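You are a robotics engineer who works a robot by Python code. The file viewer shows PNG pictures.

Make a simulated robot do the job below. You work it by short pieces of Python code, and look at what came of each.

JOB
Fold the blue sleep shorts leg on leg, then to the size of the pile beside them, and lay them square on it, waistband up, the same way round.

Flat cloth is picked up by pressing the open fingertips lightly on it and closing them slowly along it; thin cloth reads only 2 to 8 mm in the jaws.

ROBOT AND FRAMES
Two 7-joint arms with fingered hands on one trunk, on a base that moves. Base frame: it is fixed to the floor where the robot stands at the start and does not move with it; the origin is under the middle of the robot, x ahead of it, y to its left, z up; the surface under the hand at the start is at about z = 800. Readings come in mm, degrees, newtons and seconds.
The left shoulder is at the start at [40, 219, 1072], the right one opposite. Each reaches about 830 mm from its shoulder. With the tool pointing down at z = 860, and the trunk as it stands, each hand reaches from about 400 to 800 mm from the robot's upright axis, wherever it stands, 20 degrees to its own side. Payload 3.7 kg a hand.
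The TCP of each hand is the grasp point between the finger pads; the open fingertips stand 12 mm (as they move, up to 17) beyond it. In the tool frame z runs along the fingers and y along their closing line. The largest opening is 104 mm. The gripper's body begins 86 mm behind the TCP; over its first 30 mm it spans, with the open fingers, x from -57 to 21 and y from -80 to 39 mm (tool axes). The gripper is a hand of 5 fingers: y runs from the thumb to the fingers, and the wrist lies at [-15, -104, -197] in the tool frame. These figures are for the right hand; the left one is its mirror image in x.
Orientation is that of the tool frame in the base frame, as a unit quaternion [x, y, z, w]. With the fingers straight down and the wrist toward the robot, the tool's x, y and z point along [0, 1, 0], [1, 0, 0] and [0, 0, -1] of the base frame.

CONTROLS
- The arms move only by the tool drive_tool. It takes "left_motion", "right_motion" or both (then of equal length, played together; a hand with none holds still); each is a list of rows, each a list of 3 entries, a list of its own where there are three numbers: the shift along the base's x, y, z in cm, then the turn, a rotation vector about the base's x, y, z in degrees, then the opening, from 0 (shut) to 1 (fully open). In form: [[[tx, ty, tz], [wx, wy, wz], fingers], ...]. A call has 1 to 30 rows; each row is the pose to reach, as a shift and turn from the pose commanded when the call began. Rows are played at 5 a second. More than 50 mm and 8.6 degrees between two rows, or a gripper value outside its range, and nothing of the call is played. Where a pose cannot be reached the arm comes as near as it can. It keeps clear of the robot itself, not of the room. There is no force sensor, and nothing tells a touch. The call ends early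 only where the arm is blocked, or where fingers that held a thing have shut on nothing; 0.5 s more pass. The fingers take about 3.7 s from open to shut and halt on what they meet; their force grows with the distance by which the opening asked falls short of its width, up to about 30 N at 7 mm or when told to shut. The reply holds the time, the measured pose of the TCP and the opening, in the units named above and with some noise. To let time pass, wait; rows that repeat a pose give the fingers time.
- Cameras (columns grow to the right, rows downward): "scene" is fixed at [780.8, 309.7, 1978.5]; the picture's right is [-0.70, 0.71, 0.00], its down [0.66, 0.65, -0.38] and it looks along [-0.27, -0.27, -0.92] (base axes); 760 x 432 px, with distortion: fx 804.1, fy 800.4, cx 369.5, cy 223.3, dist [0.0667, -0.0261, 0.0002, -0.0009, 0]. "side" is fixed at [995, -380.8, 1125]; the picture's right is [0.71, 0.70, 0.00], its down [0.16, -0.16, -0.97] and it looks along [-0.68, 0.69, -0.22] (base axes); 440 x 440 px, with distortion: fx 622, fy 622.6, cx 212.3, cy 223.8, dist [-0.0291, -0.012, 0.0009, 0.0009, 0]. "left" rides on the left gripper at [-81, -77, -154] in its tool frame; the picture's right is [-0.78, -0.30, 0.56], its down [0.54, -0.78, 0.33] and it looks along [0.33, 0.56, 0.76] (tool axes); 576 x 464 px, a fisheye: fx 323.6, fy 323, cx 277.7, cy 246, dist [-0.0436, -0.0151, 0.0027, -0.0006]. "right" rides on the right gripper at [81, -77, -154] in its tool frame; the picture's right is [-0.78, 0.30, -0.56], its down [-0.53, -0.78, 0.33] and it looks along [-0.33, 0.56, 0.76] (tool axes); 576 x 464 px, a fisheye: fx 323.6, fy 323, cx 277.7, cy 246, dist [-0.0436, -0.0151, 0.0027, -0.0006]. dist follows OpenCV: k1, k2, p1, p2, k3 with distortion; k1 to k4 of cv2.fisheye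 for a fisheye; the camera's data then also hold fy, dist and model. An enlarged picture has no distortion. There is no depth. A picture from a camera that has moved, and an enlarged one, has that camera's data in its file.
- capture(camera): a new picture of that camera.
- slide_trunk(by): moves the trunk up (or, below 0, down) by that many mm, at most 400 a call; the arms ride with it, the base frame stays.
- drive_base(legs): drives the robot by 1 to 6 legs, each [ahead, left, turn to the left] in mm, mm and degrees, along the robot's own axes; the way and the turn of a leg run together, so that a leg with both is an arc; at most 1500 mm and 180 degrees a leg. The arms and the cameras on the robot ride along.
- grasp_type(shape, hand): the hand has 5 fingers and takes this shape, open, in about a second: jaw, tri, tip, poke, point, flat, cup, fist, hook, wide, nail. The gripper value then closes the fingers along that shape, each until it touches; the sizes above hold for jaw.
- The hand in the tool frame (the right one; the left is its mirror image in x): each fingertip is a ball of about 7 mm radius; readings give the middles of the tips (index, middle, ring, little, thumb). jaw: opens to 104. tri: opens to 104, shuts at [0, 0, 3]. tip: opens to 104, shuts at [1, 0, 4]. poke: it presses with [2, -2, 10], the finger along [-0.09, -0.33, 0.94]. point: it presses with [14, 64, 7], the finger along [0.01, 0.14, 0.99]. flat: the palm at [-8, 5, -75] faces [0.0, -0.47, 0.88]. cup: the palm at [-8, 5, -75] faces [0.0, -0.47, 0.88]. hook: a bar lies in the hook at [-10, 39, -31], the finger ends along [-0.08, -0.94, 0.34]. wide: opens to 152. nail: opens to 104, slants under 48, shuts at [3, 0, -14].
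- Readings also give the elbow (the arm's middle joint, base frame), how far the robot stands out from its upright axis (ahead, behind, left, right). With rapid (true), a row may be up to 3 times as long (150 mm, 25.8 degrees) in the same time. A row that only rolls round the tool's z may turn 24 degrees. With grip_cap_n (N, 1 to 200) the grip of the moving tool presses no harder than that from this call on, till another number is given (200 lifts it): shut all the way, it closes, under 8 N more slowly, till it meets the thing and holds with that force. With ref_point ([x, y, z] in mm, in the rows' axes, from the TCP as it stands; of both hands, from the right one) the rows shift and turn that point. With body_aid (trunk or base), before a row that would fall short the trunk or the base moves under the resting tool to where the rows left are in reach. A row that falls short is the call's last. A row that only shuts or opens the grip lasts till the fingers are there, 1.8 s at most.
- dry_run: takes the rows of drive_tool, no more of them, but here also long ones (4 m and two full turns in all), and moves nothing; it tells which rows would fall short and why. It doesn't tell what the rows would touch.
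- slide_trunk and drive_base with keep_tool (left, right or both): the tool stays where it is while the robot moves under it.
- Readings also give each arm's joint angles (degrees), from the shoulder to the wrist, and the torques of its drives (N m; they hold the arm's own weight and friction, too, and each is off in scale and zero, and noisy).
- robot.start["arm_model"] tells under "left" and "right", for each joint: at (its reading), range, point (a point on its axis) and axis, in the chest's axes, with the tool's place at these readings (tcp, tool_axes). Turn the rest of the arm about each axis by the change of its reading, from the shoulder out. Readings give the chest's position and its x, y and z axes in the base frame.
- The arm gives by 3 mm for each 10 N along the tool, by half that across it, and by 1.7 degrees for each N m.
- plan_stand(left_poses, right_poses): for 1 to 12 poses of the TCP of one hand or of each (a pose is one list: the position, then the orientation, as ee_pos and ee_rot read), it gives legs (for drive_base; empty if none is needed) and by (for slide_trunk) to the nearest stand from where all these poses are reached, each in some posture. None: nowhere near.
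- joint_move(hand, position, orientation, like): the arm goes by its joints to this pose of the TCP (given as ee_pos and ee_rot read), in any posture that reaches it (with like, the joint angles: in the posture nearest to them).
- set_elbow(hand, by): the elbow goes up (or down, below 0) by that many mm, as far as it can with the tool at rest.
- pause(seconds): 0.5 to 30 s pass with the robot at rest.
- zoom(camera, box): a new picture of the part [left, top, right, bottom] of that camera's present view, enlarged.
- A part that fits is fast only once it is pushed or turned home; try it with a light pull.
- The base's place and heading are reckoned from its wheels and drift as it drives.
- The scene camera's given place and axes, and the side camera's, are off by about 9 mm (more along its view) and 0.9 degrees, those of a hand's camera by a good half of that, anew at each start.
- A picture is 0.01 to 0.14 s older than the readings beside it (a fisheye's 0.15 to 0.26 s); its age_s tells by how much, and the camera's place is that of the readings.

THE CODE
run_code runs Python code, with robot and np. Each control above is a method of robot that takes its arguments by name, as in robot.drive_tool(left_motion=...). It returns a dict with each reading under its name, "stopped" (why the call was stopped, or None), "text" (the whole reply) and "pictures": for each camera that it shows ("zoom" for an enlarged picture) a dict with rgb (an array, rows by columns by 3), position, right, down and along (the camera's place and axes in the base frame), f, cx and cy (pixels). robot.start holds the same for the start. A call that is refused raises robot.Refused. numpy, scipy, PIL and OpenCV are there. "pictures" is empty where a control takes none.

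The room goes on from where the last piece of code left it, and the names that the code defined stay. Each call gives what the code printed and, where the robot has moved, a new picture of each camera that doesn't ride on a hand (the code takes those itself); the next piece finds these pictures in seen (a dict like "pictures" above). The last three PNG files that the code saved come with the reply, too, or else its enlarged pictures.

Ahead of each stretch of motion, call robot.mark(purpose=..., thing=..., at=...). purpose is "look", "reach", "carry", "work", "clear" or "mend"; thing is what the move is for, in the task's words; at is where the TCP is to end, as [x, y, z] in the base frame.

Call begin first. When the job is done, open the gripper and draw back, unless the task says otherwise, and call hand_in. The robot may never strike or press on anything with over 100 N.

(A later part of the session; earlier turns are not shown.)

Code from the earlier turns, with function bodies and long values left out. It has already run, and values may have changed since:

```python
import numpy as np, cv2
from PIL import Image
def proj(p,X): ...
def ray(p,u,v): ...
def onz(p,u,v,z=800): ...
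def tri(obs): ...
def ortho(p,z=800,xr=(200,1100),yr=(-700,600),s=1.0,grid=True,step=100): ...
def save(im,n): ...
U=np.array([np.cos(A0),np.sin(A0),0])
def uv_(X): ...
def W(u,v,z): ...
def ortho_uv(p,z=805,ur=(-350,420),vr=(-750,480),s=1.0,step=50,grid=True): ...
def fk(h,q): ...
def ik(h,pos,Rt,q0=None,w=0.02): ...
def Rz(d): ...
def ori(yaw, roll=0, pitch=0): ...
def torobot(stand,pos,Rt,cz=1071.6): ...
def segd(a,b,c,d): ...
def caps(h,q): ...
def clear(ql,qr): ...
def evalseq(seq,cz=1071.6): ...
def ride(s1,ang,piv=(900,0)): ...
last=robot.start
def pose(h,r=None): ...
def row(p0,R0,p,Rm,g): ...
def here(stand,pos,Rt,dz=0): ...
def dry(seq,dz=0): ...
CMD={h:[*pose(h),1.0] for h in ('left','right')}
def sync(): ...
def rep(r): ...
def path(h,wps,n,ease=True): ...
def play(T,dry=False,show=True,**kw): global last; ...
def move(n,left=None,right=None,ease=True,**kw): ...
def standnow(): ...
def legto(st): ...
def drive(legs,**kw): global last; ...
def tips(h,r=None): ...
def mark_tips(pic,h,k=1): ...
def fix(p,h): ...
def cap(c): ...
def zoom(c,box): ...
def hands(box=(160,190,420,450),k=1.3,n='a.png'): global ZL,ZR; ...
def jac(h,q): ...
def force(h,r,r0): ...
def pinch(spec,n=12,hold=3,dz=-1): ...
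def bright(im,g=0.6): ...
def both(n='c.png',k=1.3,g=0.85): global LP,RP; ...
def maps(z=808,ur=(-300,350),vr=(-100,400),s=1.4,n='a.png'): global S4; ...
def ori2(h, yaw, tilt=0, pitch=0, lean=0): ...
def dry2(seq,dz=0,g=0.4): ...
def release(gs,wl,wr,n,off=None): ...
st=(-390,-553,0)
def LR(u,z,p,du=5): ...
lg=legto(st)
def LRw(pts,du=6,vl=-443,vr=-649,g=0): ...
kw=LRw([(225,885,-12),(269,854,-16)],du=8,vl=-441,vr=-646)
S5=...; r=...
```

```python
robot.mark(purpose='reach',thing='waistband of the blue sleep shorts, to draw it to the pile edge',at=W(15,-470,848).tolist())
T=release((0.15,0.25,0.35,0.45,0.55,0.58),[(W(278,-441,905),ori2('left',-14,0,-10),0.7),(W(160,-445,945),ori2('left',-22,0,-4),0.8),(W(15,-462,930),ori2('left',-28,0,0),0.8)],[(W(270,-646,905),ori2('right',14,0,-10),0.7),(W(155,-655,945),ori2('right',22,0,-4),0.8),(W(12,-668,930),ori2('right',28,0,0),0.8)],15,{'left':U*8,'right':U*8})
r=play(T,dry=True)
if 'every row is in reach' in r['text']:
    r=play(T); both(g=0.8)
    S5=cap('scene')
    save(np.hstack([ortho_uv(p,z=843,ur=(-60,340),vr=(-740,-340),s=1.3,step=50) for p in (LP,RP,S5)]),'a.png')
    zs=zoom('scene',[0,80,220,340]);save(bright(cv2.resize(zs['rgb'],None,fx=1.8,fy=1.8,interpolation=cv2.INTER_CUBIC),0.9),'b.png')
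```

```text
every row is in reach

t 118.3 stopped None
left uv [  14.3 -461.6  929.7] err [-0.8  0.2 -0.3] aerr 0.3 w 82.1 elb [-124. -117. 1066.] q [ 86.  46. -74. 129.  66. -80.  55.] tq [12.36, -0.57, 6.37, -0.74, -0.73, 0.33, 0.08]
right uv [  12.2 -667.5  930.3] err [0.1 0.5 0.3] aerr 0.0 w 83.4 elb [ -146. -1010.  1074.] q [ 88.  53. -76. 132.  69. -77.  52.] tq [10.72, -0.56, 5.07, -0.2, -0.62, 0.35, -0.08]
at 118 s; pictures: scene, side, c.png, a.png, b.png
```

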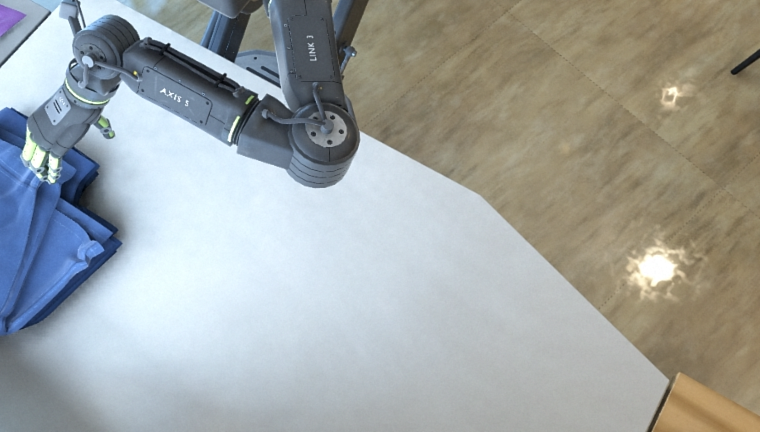

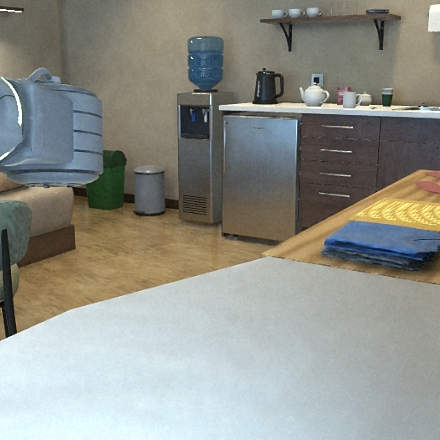

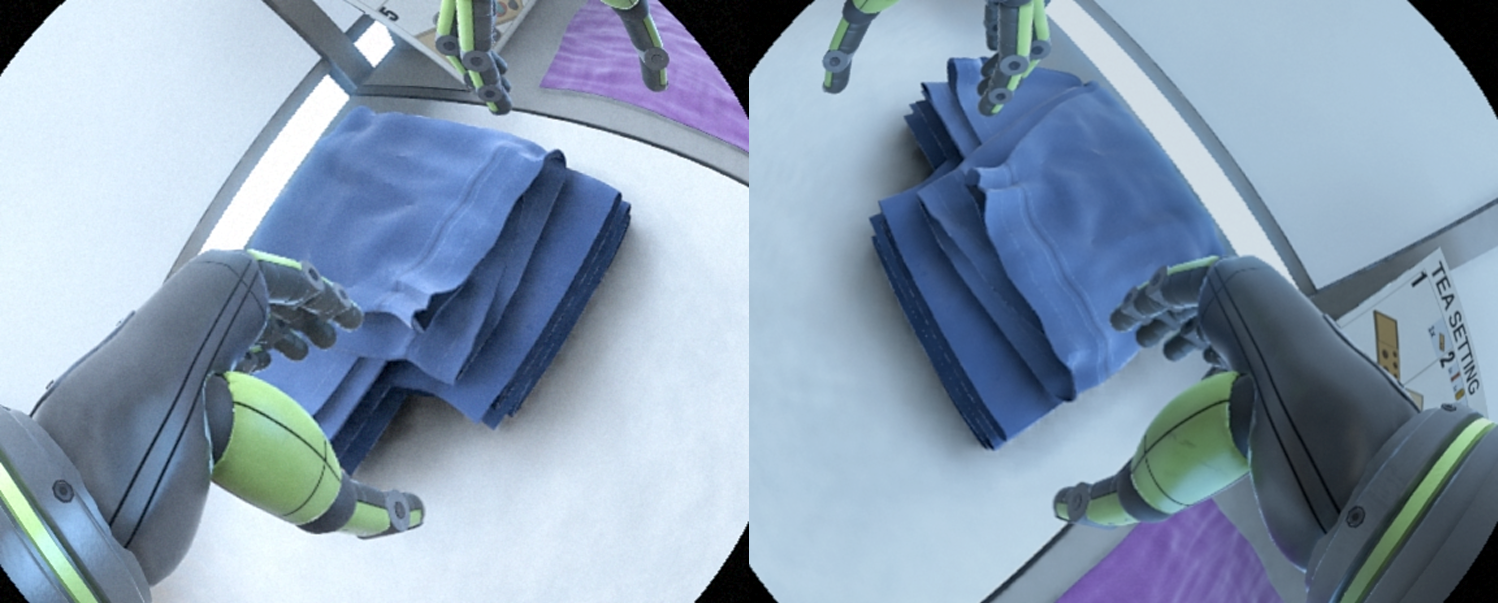

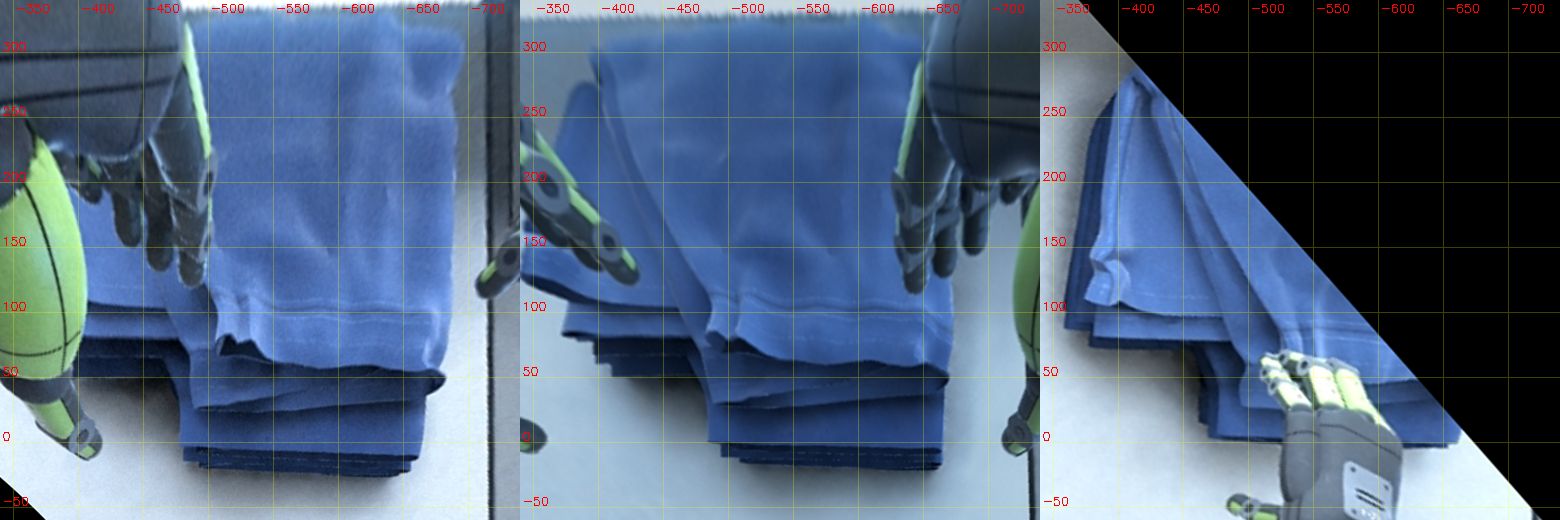

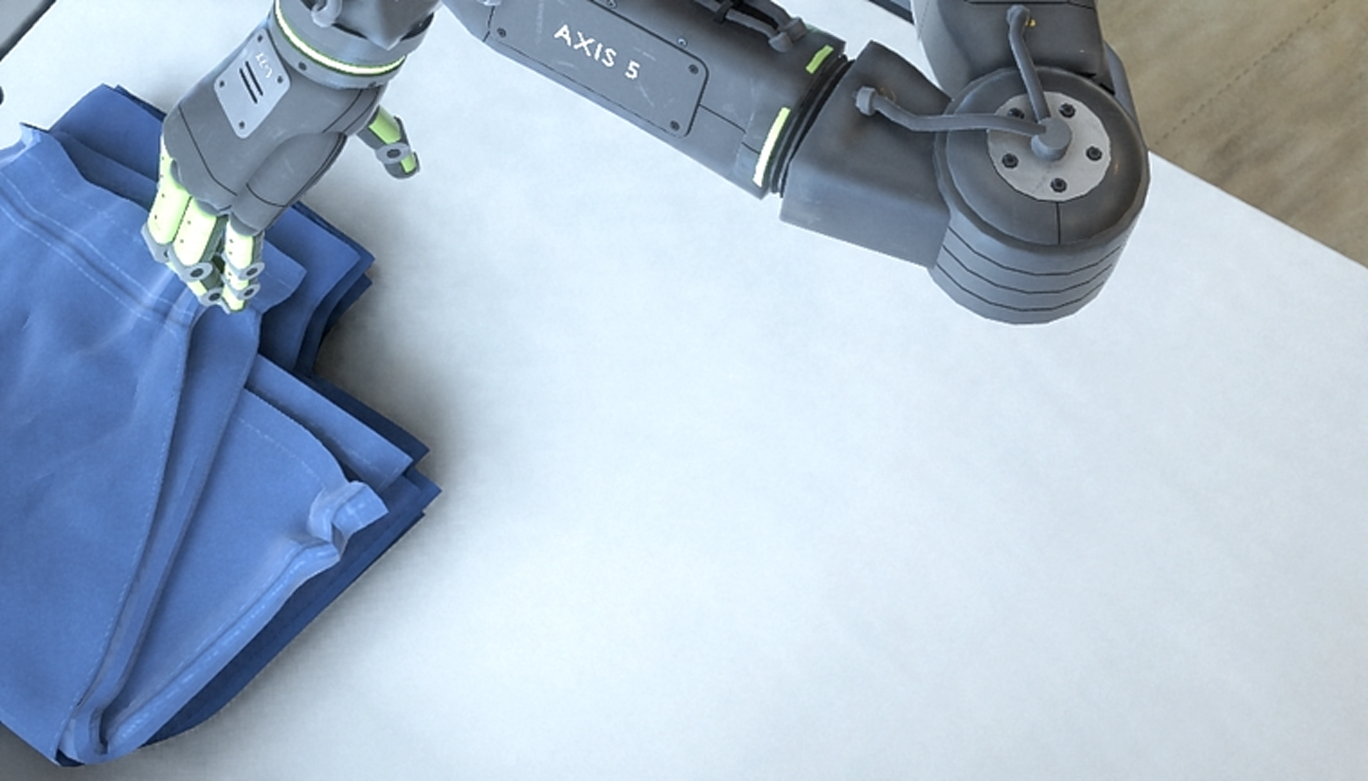

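```python
OL=ori2('left',-35,0,-2);OR=ori2('right',35,0,-2)
r=move(7,left=[(W(25,-507,858),OL,0.8)],right=[(W(22,-663,858),OR,0.8)])
r0=last; zs_={'left':858.,'right':858.}; done={'left':False,'right':False}; e0={h:(pose(h)[0]-CMD[h][0])[2] for h in zs_}
for k in range(6):
    for h in zs_:
        if not done[h]: zs_[h]-=3 if k<2 else 2
    r=move(1,left=[(W(25,-507,zs_['left']),OL,0.8)],right=[(W(22,-663,zs_['right']),OR,0.8)],ease=False,show=False)
    for h in zs_:
        F=force(h,r,r0); e=(pose(h)[0]-CMD[h][0])[2]-e0[h]
        print(k,h,zs_[h],F.round(1),round(e,1),r[h+'_width'])
        if F[2]>2.0: done[h]=True
    if all(done.values()): break
print(np.array([uv_(x) for x in tips('left')]),np.array([uv_(x) for x in tips('right')]))
both(g=0.8)
hands(box=(170,150,430,410)); save(bright(np.array(Image.open('a.png')),0.8),'a.png')
```

```text
t 120.2 stopped None
left uv [  24.8 -506.9  858.2] err [-0.3 -0.   0.2] aerr 0.4 w 82.1 elb [-101. -151. 1030.] q [ 79.  38. -81. 123.  57. -73.  52.] tq [11.42, -0.5, 6.07, 0.48, -0.55, 0.57, 0.1]
right uv [  21.8 -662.8  858.5] err [-0.2  0.1  0.5] aerr 0.4 w 83.4 elb [ -148. -1008.  1039.] q [ 79.  53. -81. 128.  62. -68.  43.] tq [9.77, 0.84, 4.81, 1.4, -0.52, 0.54, -0.07]
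0 left 855.0 [-0.1 -0.4  0.6] 0.9 82.4
0 right 855.0 [ 0.7  0.4 -0.4] 0.4 84.0
1 left 852.0 [ 0.8 -0.9  0.7] 0.7 82.1
1 right 852.0 [0.4 0.3 0.3] 0.2 81.3
2 left 850.0 [ 1.5 -1.2  0.3] 1.1 82.9
2 right 850.0 [ 1.2  0.7 -0.6] 0.5 84.0
3 left 848.0 [ 1.  -1.4  0.9] 0.7 83.7
3 right 848.0 [1.4 0.8 0.1] 0.5 84.5
4 left 846.0 [ 0.6 -0.5  2.3] 1.2 82.1
4 right 846.0 [ 0.8 -0.1  0.8] 0.5 81.8
5 left 846.0 [ 0.8 -1.   1. ] 1.0 84.0
5 right 844.0 [1.4 0.9 0.6] 1.4 84.5
[[  61.5 -539.7  840.1]
 [  71.2 -526.2  841.8]
 [  81.  -513.7  846.8]
 [  86.9 -499.1  860. ]
 [ -16.5 -478.   845.1]] [[  58.4 -628.6  840.8]
 [  68.  -642.9  841.1]
 [  77.8 -656.8  843.9]
 [  88.  -668.9  860. ]
 [ -19.7 -691.3  843.8]]
at 124 s; pictures: scene, side, c.png, a.png
```

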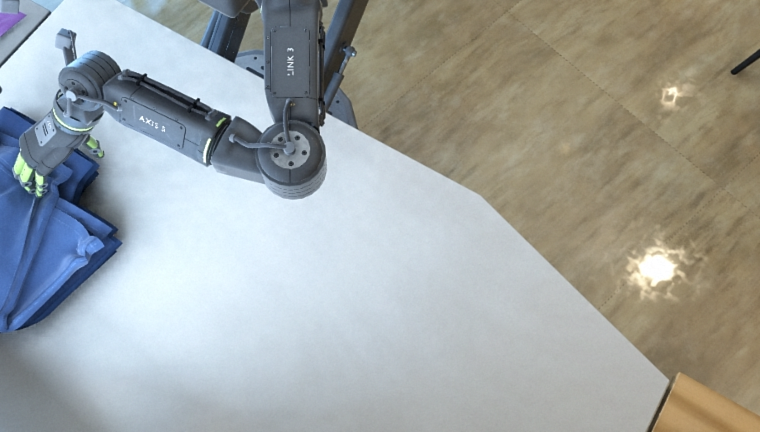

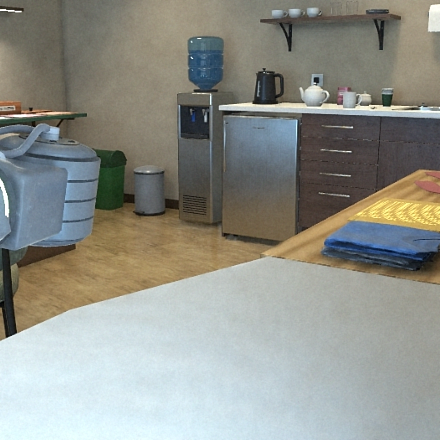

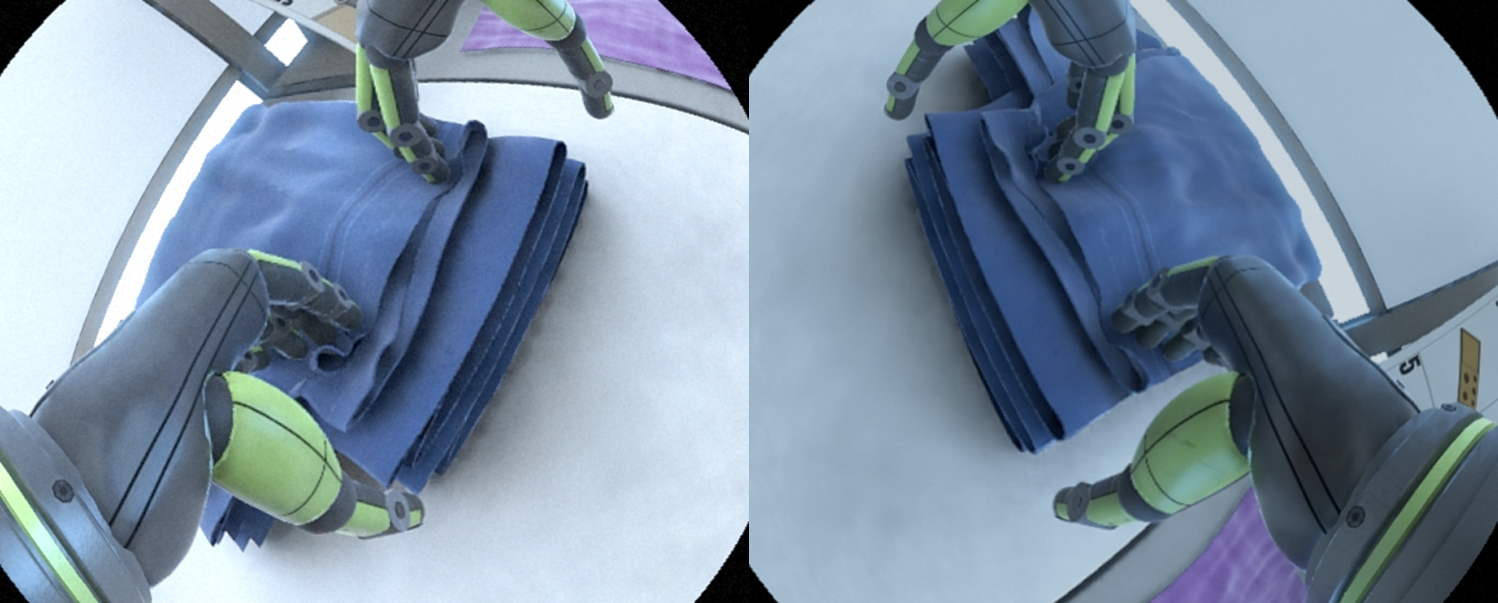

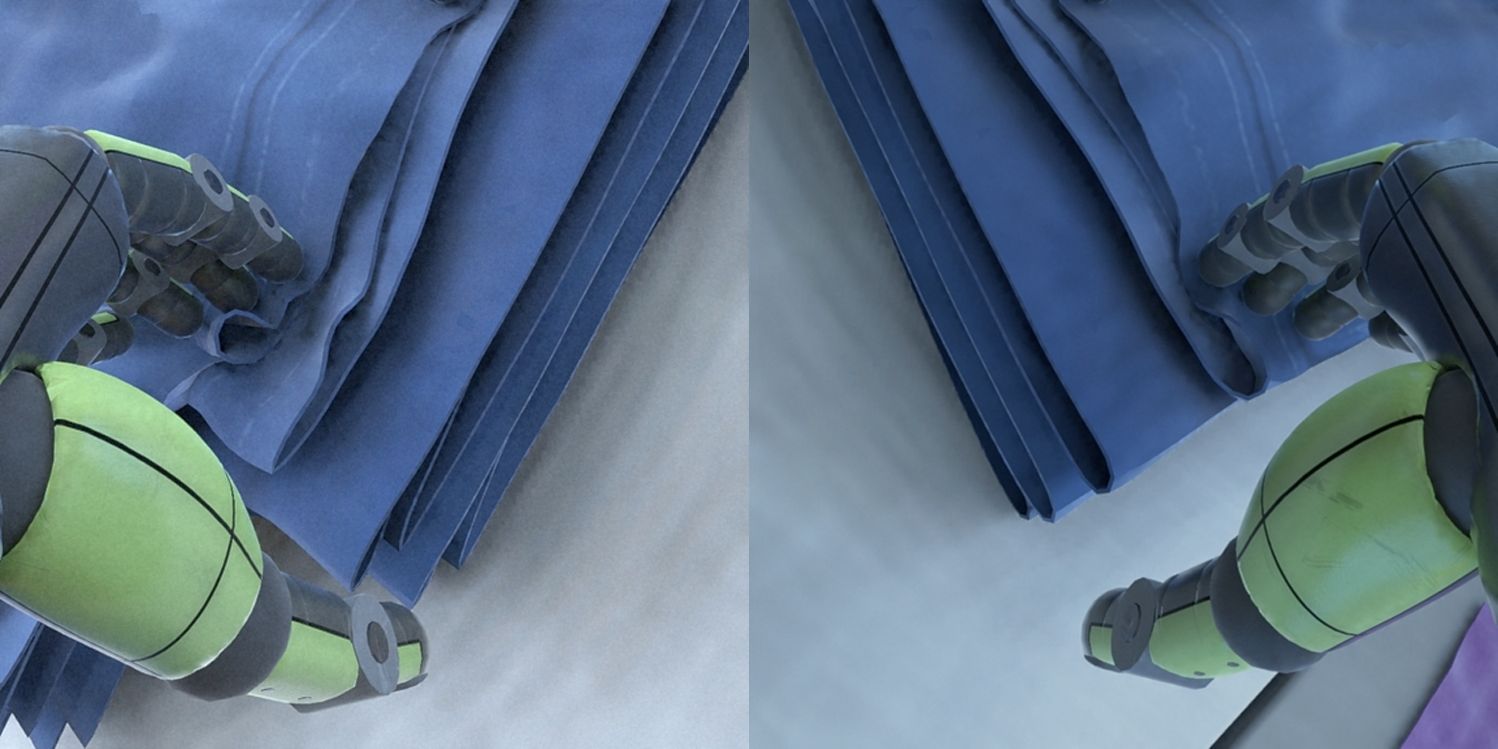

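```python
robot.mark(purpose='work',thing='waistband of the blue sleep shorts, draw it to the size of the pile',at=W(-22,-507,845).tolist())
Sb=cap('scene');Lb=LP;Rb=RP
r=move(5,left=[(W(5,-507,845.5),OL,0.8)],right=[(W(2,-663,843.5),OR,0.8)])
print([force(h,r,r0).round(1) for h in ('left','right')])
both(g=0.8); S5=cap('scene')
kw=dict(z=836,ur=(-60,340),vr=(-740,-340),s=1.25,step=50)
save(np.vstack([np.hstack([ortho_uv(p,**kw) for p in ps]) for ps in ((Lb,Rb,Sb),(LP,RP,S5))]),'a.png')
```

```text
t 125.7 stopped None
left uv [   6.1 -507.1  846.9] err [1.1 0.1 1.4] aerr 0.5 w 83.2 elb [-104. -148. 1021.] q [ 77.  38. -82. 127.  53. -74.  55.] tq [10.88, 0.21, 5.14, 1.18, 0.05, 0.21, 0.09]
right uv [   1.8 -663.   844. ] err [-0.2 -0.1  0.5] aerr 0.4 w 83.7 elb [ -155. -1013.  1031.] q [ 76.  54. -82. 132.  57. -68.  47.] tq [8.76, 0.6, 4.04, 2.52, 0.25, 0.3, -0.11]
[array([ 3. , -2.3, -0. ]), array([4. , 0.7, 0.1])]
at 126 s; pictures: scene, side, c.png, a.png
```

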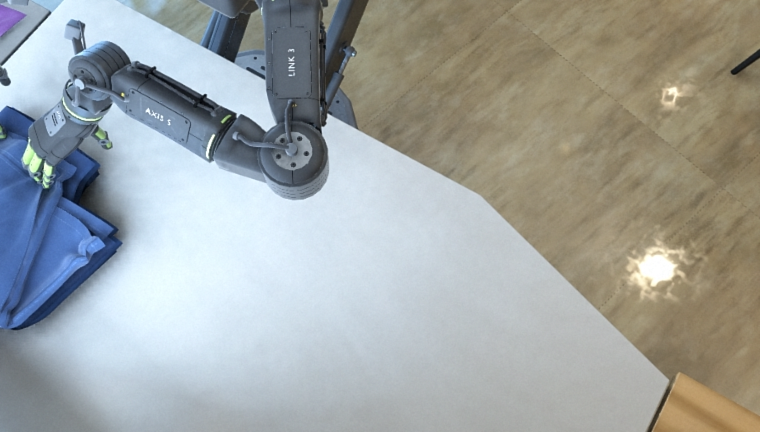

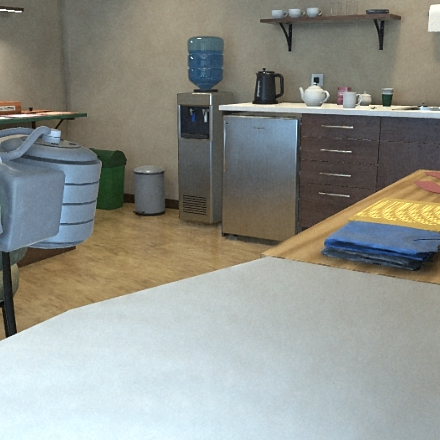

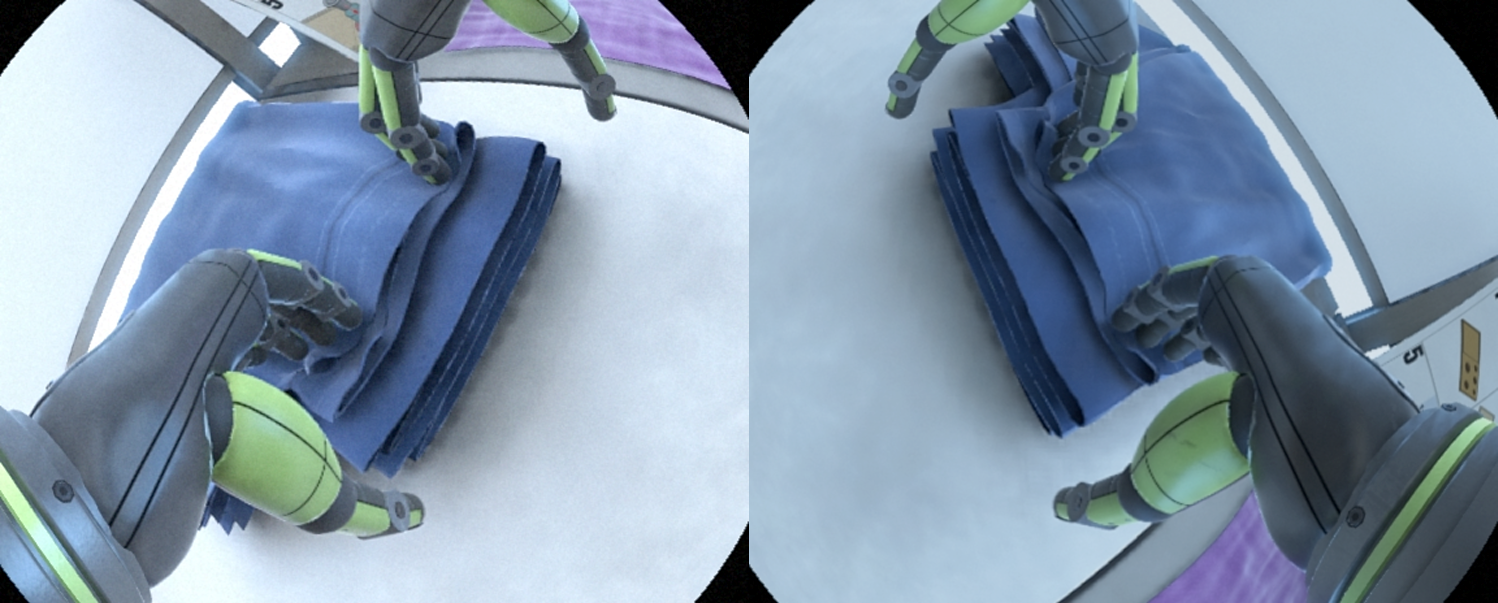

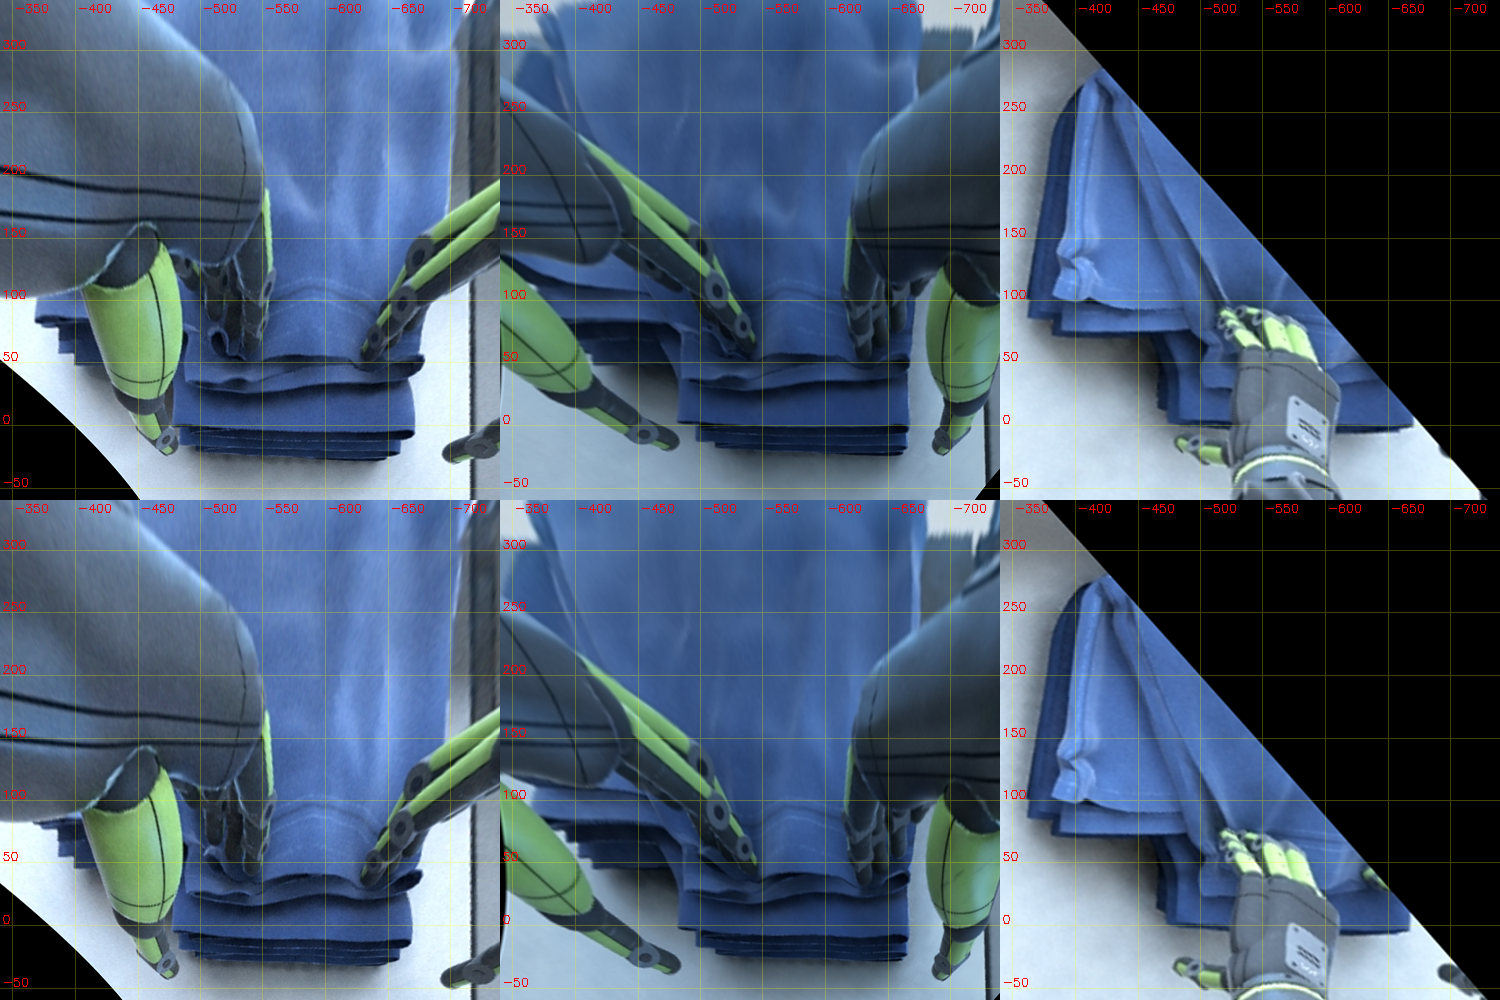

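```python
r=move(6,left=[(W(-23,-505,846),OL,0.8)],right=[(W(-27,-664,844),OR,0.8)])
both(g=0.8); S5=cap('scene')
kw=dict(z=836,ur=(-80,340),vr=(-740,-340),s=1.25,step=50)
save(np.hstack([ortho_uv(p,**kw) for p in (LP,RP,S5)]),'a.png')
```

```text
t 130.4 stopped None
left uv [ -23.5 -504.7  845.9] err [-0.6  0.2 -0.1] aerr 0.3 w 83.2 elb [-108. -143. 1018.] q [ 76.  39. -82. 133.  52. -77.  58.] tq [10.29, 0.86, 5.48, 1.04, -0.63, 0.29, 0.08]
right uv [ -27.1 -663.4  844.5] err [-0.2  0.6  0.5] aerr 0.3 w 83.7 elb [ -163. -1018.  1030.] q [ 75.  56. -81. 138.  56. -70.  50.] tq [9.17, 0.51, 4.38, 1.94, -0.5, 0.4, -0.05]
at 130 s; pictures: scene, side, c.png, a.png
```

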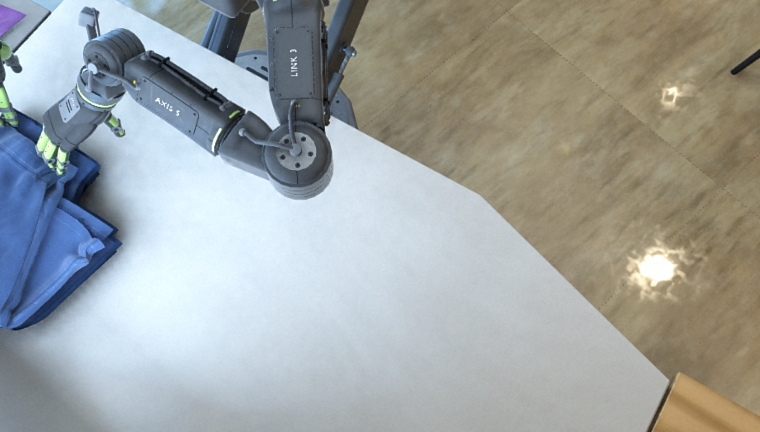

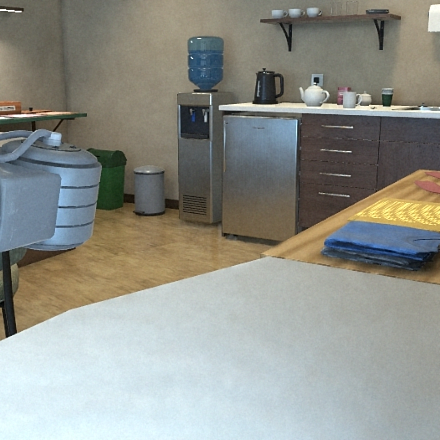

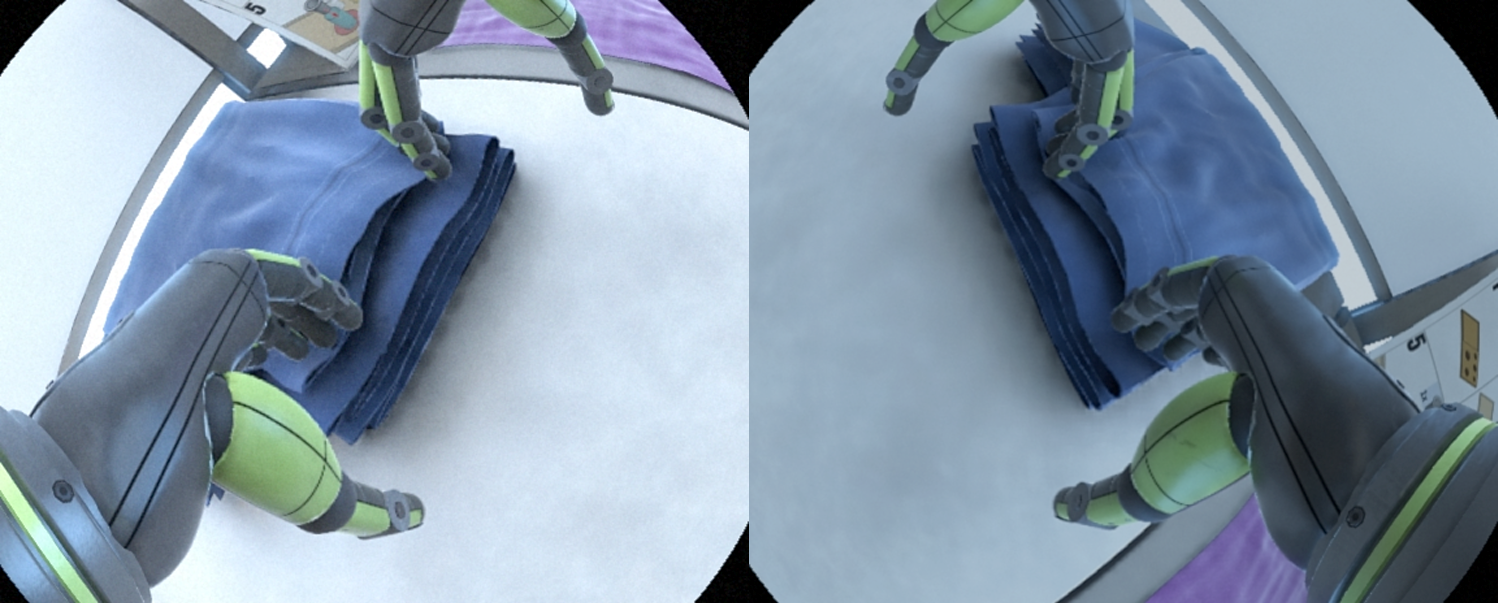

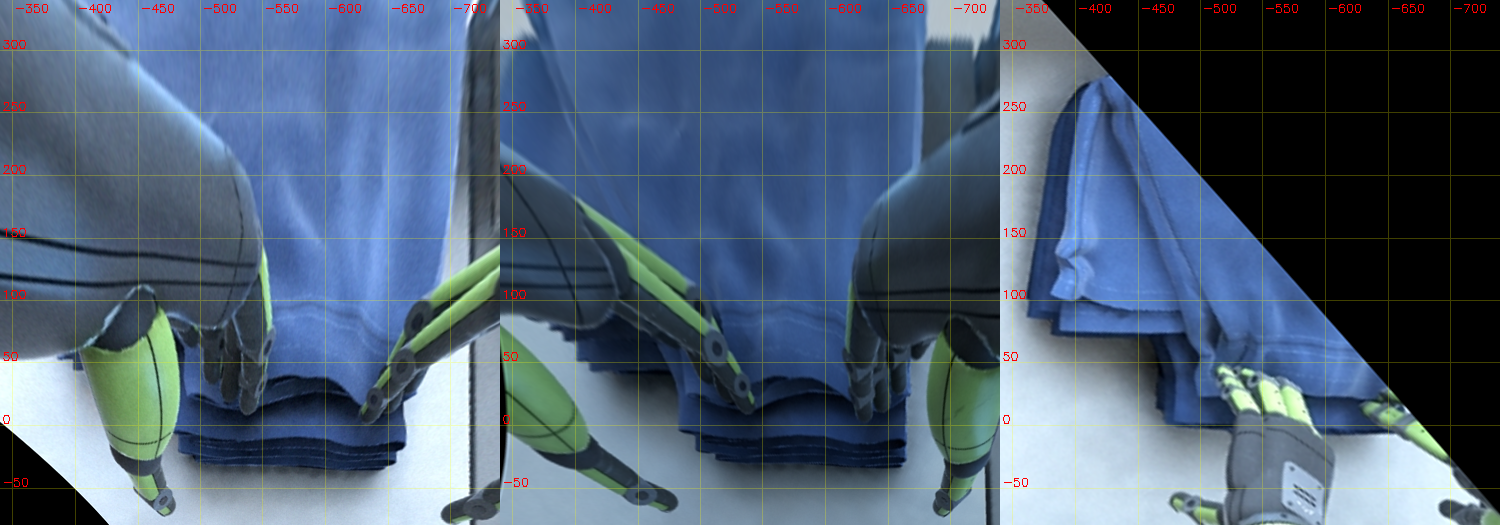

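```python
robot.mark(purpose='clear',thing='blue sleep shorts',at=W(-10,-450,990).tolist())
r=move(8,left=[(W(-24,-502,880),OL,0.8),(W(-5,-450,990),ori2('left',-28,0,-2),0.8)],right=[(W(-28,-666,880),OR,0.8),(W(-5,-690,990),ori2('right',28,0,-2),0.8)])
both(g=0.8); S5=cap('scene')
kw=dict(z=848,ur=(-80,340),vr=(-740,-340),s=1.25,step=50)
save(np.hstack([ortho_uv(p,**kw) for p in (LP,RP,S5)]),'a.png')
zs=zoom('scene',[0,80,220,340]);save(bright(cv2.resize(zs['rgb'],None,fx=1.8,fy=1.8,interpolation=cv2.INTER_CUBIC),0.9),'b.png')
```

```text
t 133.1 stopped None
left uv [  -5.  -449.4  989.8] err [-0.2  0.6 -0.2] aerr 0.1 w 83.4 elb [-126. -114. 1098.] q [ 93.  46. -68. 129.  78. -87.  54.] tq [11.91, -1.27, 5.67, -2.25, -0.81, 0.29, 0.16]
right uv [  -4.8 -689.7  989.4] err [ 0.2  0.3 -0.6] aerr 0.3 w 84.2 elb [ -159. -1018.  1101.] q [ 95.  56. -70. 130.  82. -83.  48.] tq [9.49, -0.67, 4.62, -1.29, -0.71, 0.51, -0.06]
at 133 s; pictures: scene, side, c.png, a.png, b.png
```

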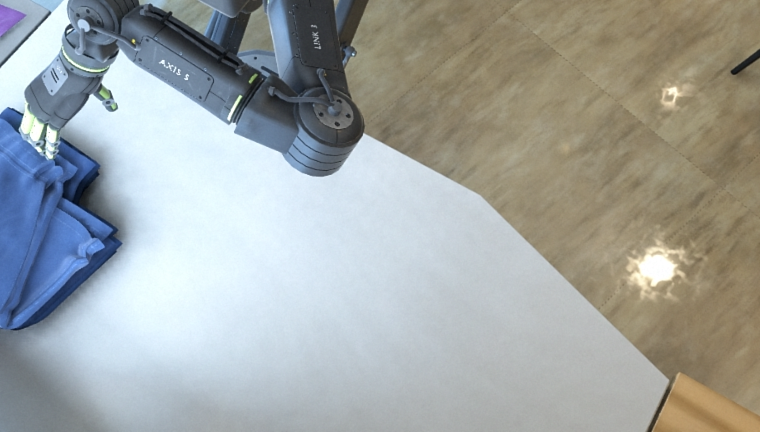

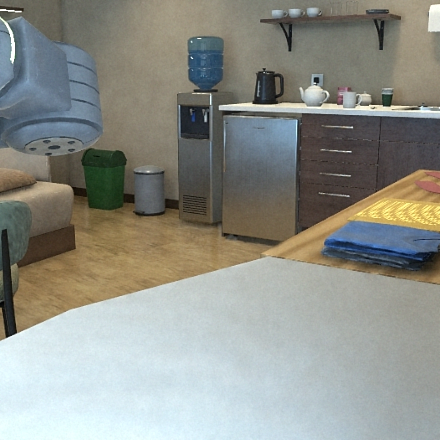

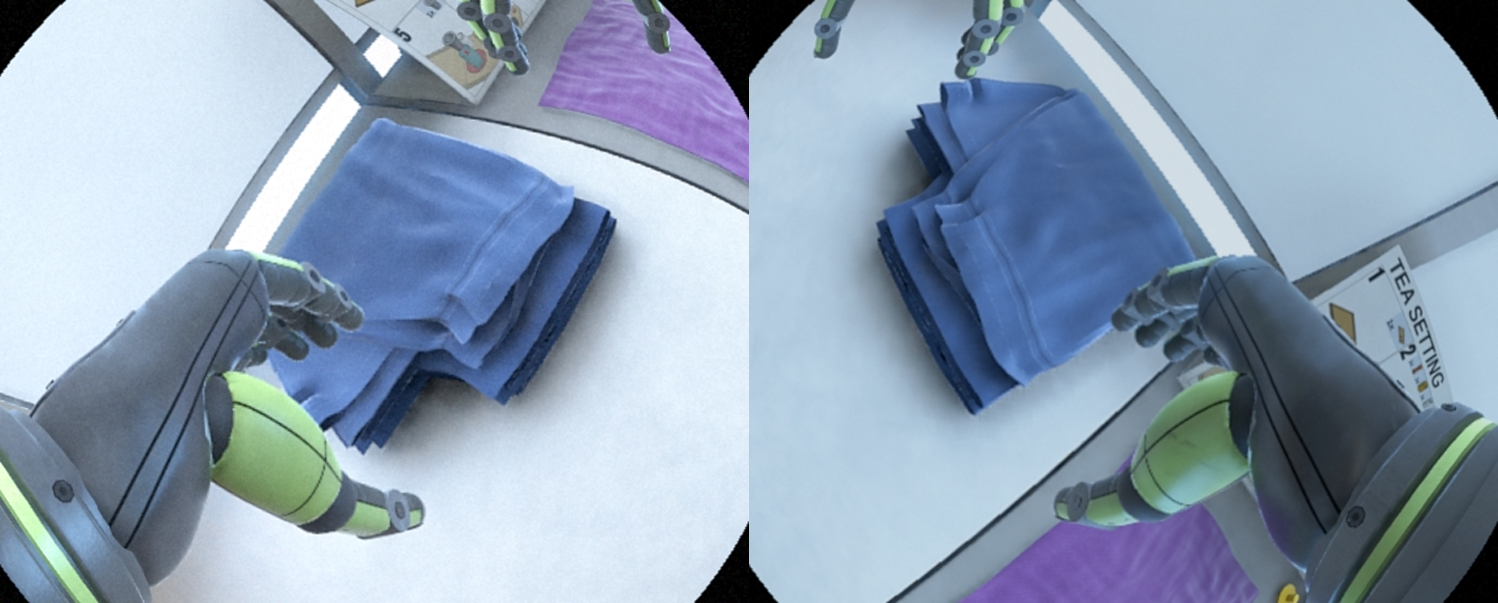

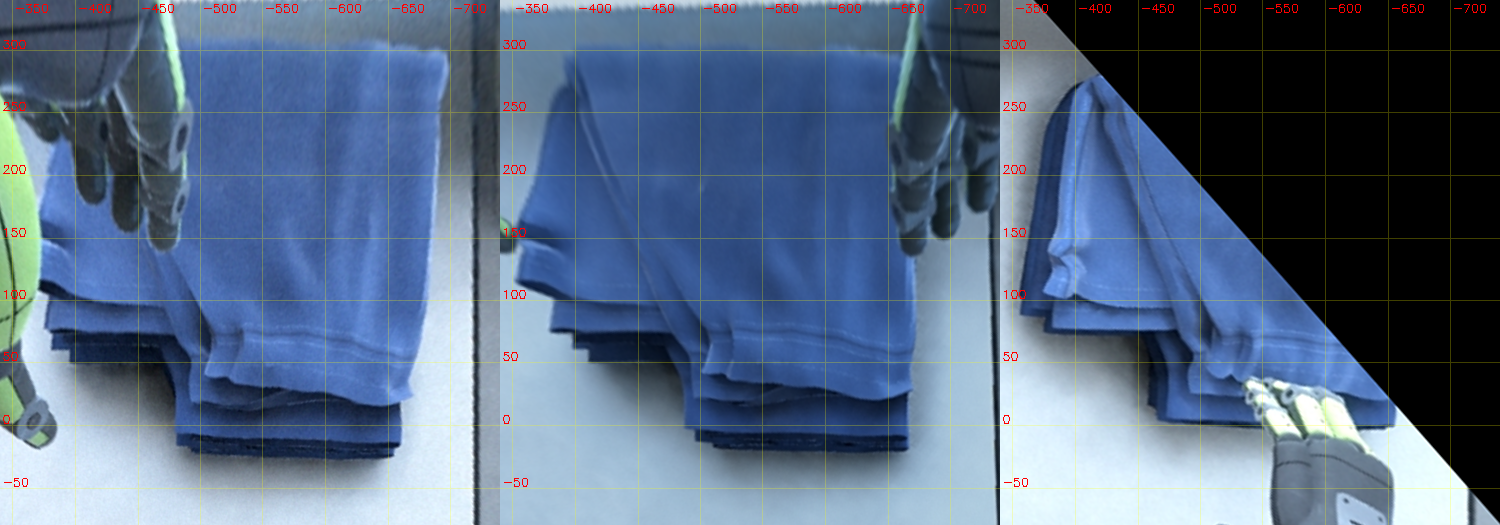

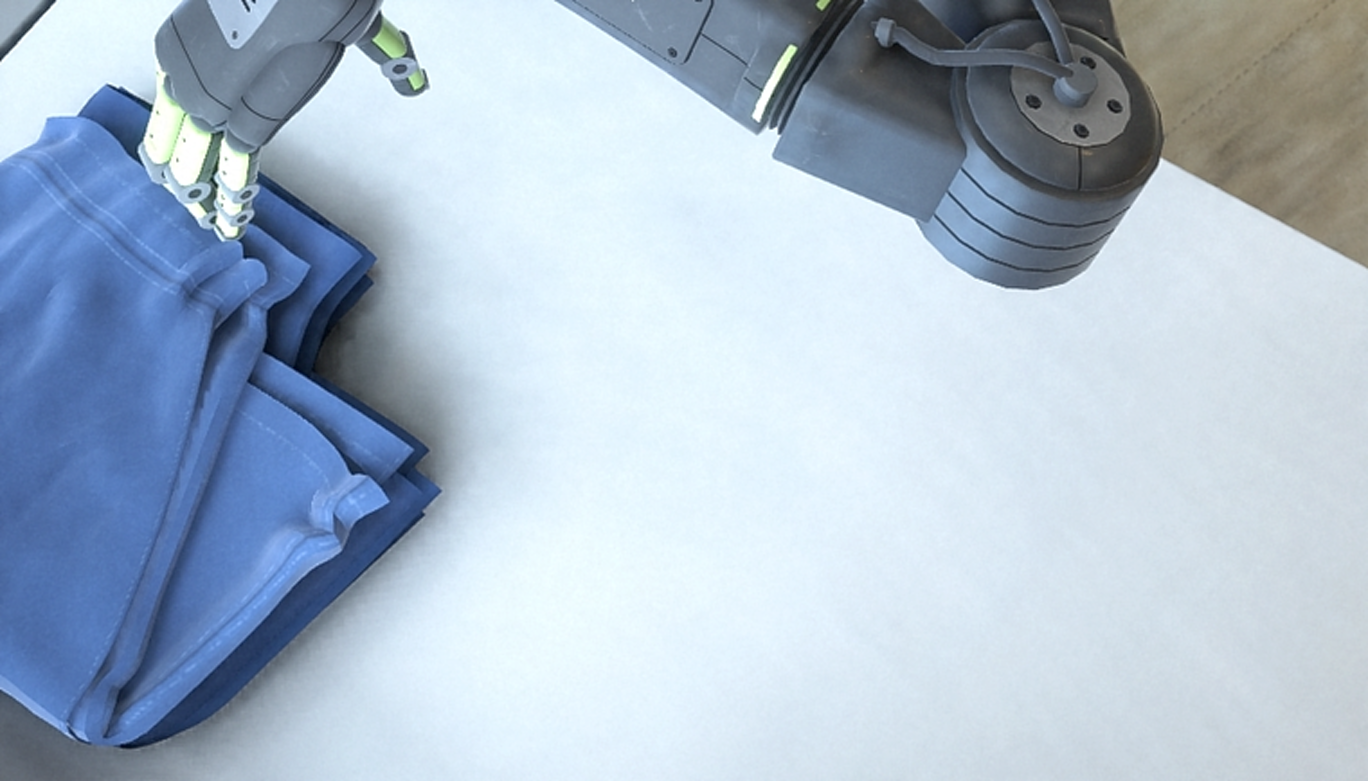

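```python
zl=zoom('left',[200,70,490,360]); zr=zoom('right',[80,40,370,330])
save(cv2.resize(zl['rgb'],None,fx=1.8,fy=1.8,interpolation=cv2.INTER_CUBIC),'a.png');save(bright(cv2.resize(zr['rgb'],None,fx=1.8,fy=1.8,interpolation=cv2.INTER_CUBIC),0.8),'b.png')
def Lq(x,y): return (LP,x/1.3,y/1.3)
def Rq(x,y): return (RP,(x-749)/1.3,y/1.3)
def Zq(x,y): return (zs,x/1.8,y/1.8)
for n,o in [('fold left',[Rq(1076,90),Zq(72,730)]),('waist R',[Lq(574,187),Rq(1027,386),Zq(47,117)]),('inner waist L',[Lq(475,369),Rq(913,207),Zq(309,265)]),('outer waist L',[Lq(464,343),Rq(936,205)]),
 ('pile waist R',[Lq(610,209),Rq(985,406),Zq(108,85)]),('pile waist L',[Lq(498,398),Rq(884,209),Zq(362,257)]),('hem lower',[Lq(333,431),Rq(917,106),Zq(415,450)])]:
    X,e=tri(o);print(n,uv_(X),e)
for z in (850,858,865): print(z,'far right',uv_(onz(LP,380/1.3,119/1.3,z)),'far mid',uv_(onz(LP,310/1.3,200/1.3,z)),uv_(onz(RP,(1140-749)/1.3,168/1.3,z)))
```

```text
fold left [ 275.1 -413.1  866.1] [6.4, 6.4]
waist R [  29.6 -672.5  841.8] [4.6, 3.8, 1.0]
inner waist L [  24.3 -493.4  843.1] [2.7, 1.3, 1.7]
outer waist L [  39.5 -504.4  852.3] [1.7, 1.7]
pile waist R [  -5.9 -668.2  830.7] [5.9, 4.2, 2.3]
pile waist L [   1.8 -481.2  831.2] [5.5, 3.8, 2.4]
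hem lower [  81.9 -380.4  852.9] [11.6, 8.9, 3.9]
850 far right [ 288.4 -693.9  850. ] far mid [ 310.1 -560.3  850. ] [ 300.2 -532.   850. ]
858 far right [ 277.8 -688.4  858. ] far mid [ 298.9 -558.4  858. ] [ 289.3 -535.2  858. ]
865 far right [ 268.4 -683.5  865. ] far mid [ 289.  -556.6  865. ] [ 279.7 -538.   865. ]
at 133 s; pictures: a.png, b.png
```

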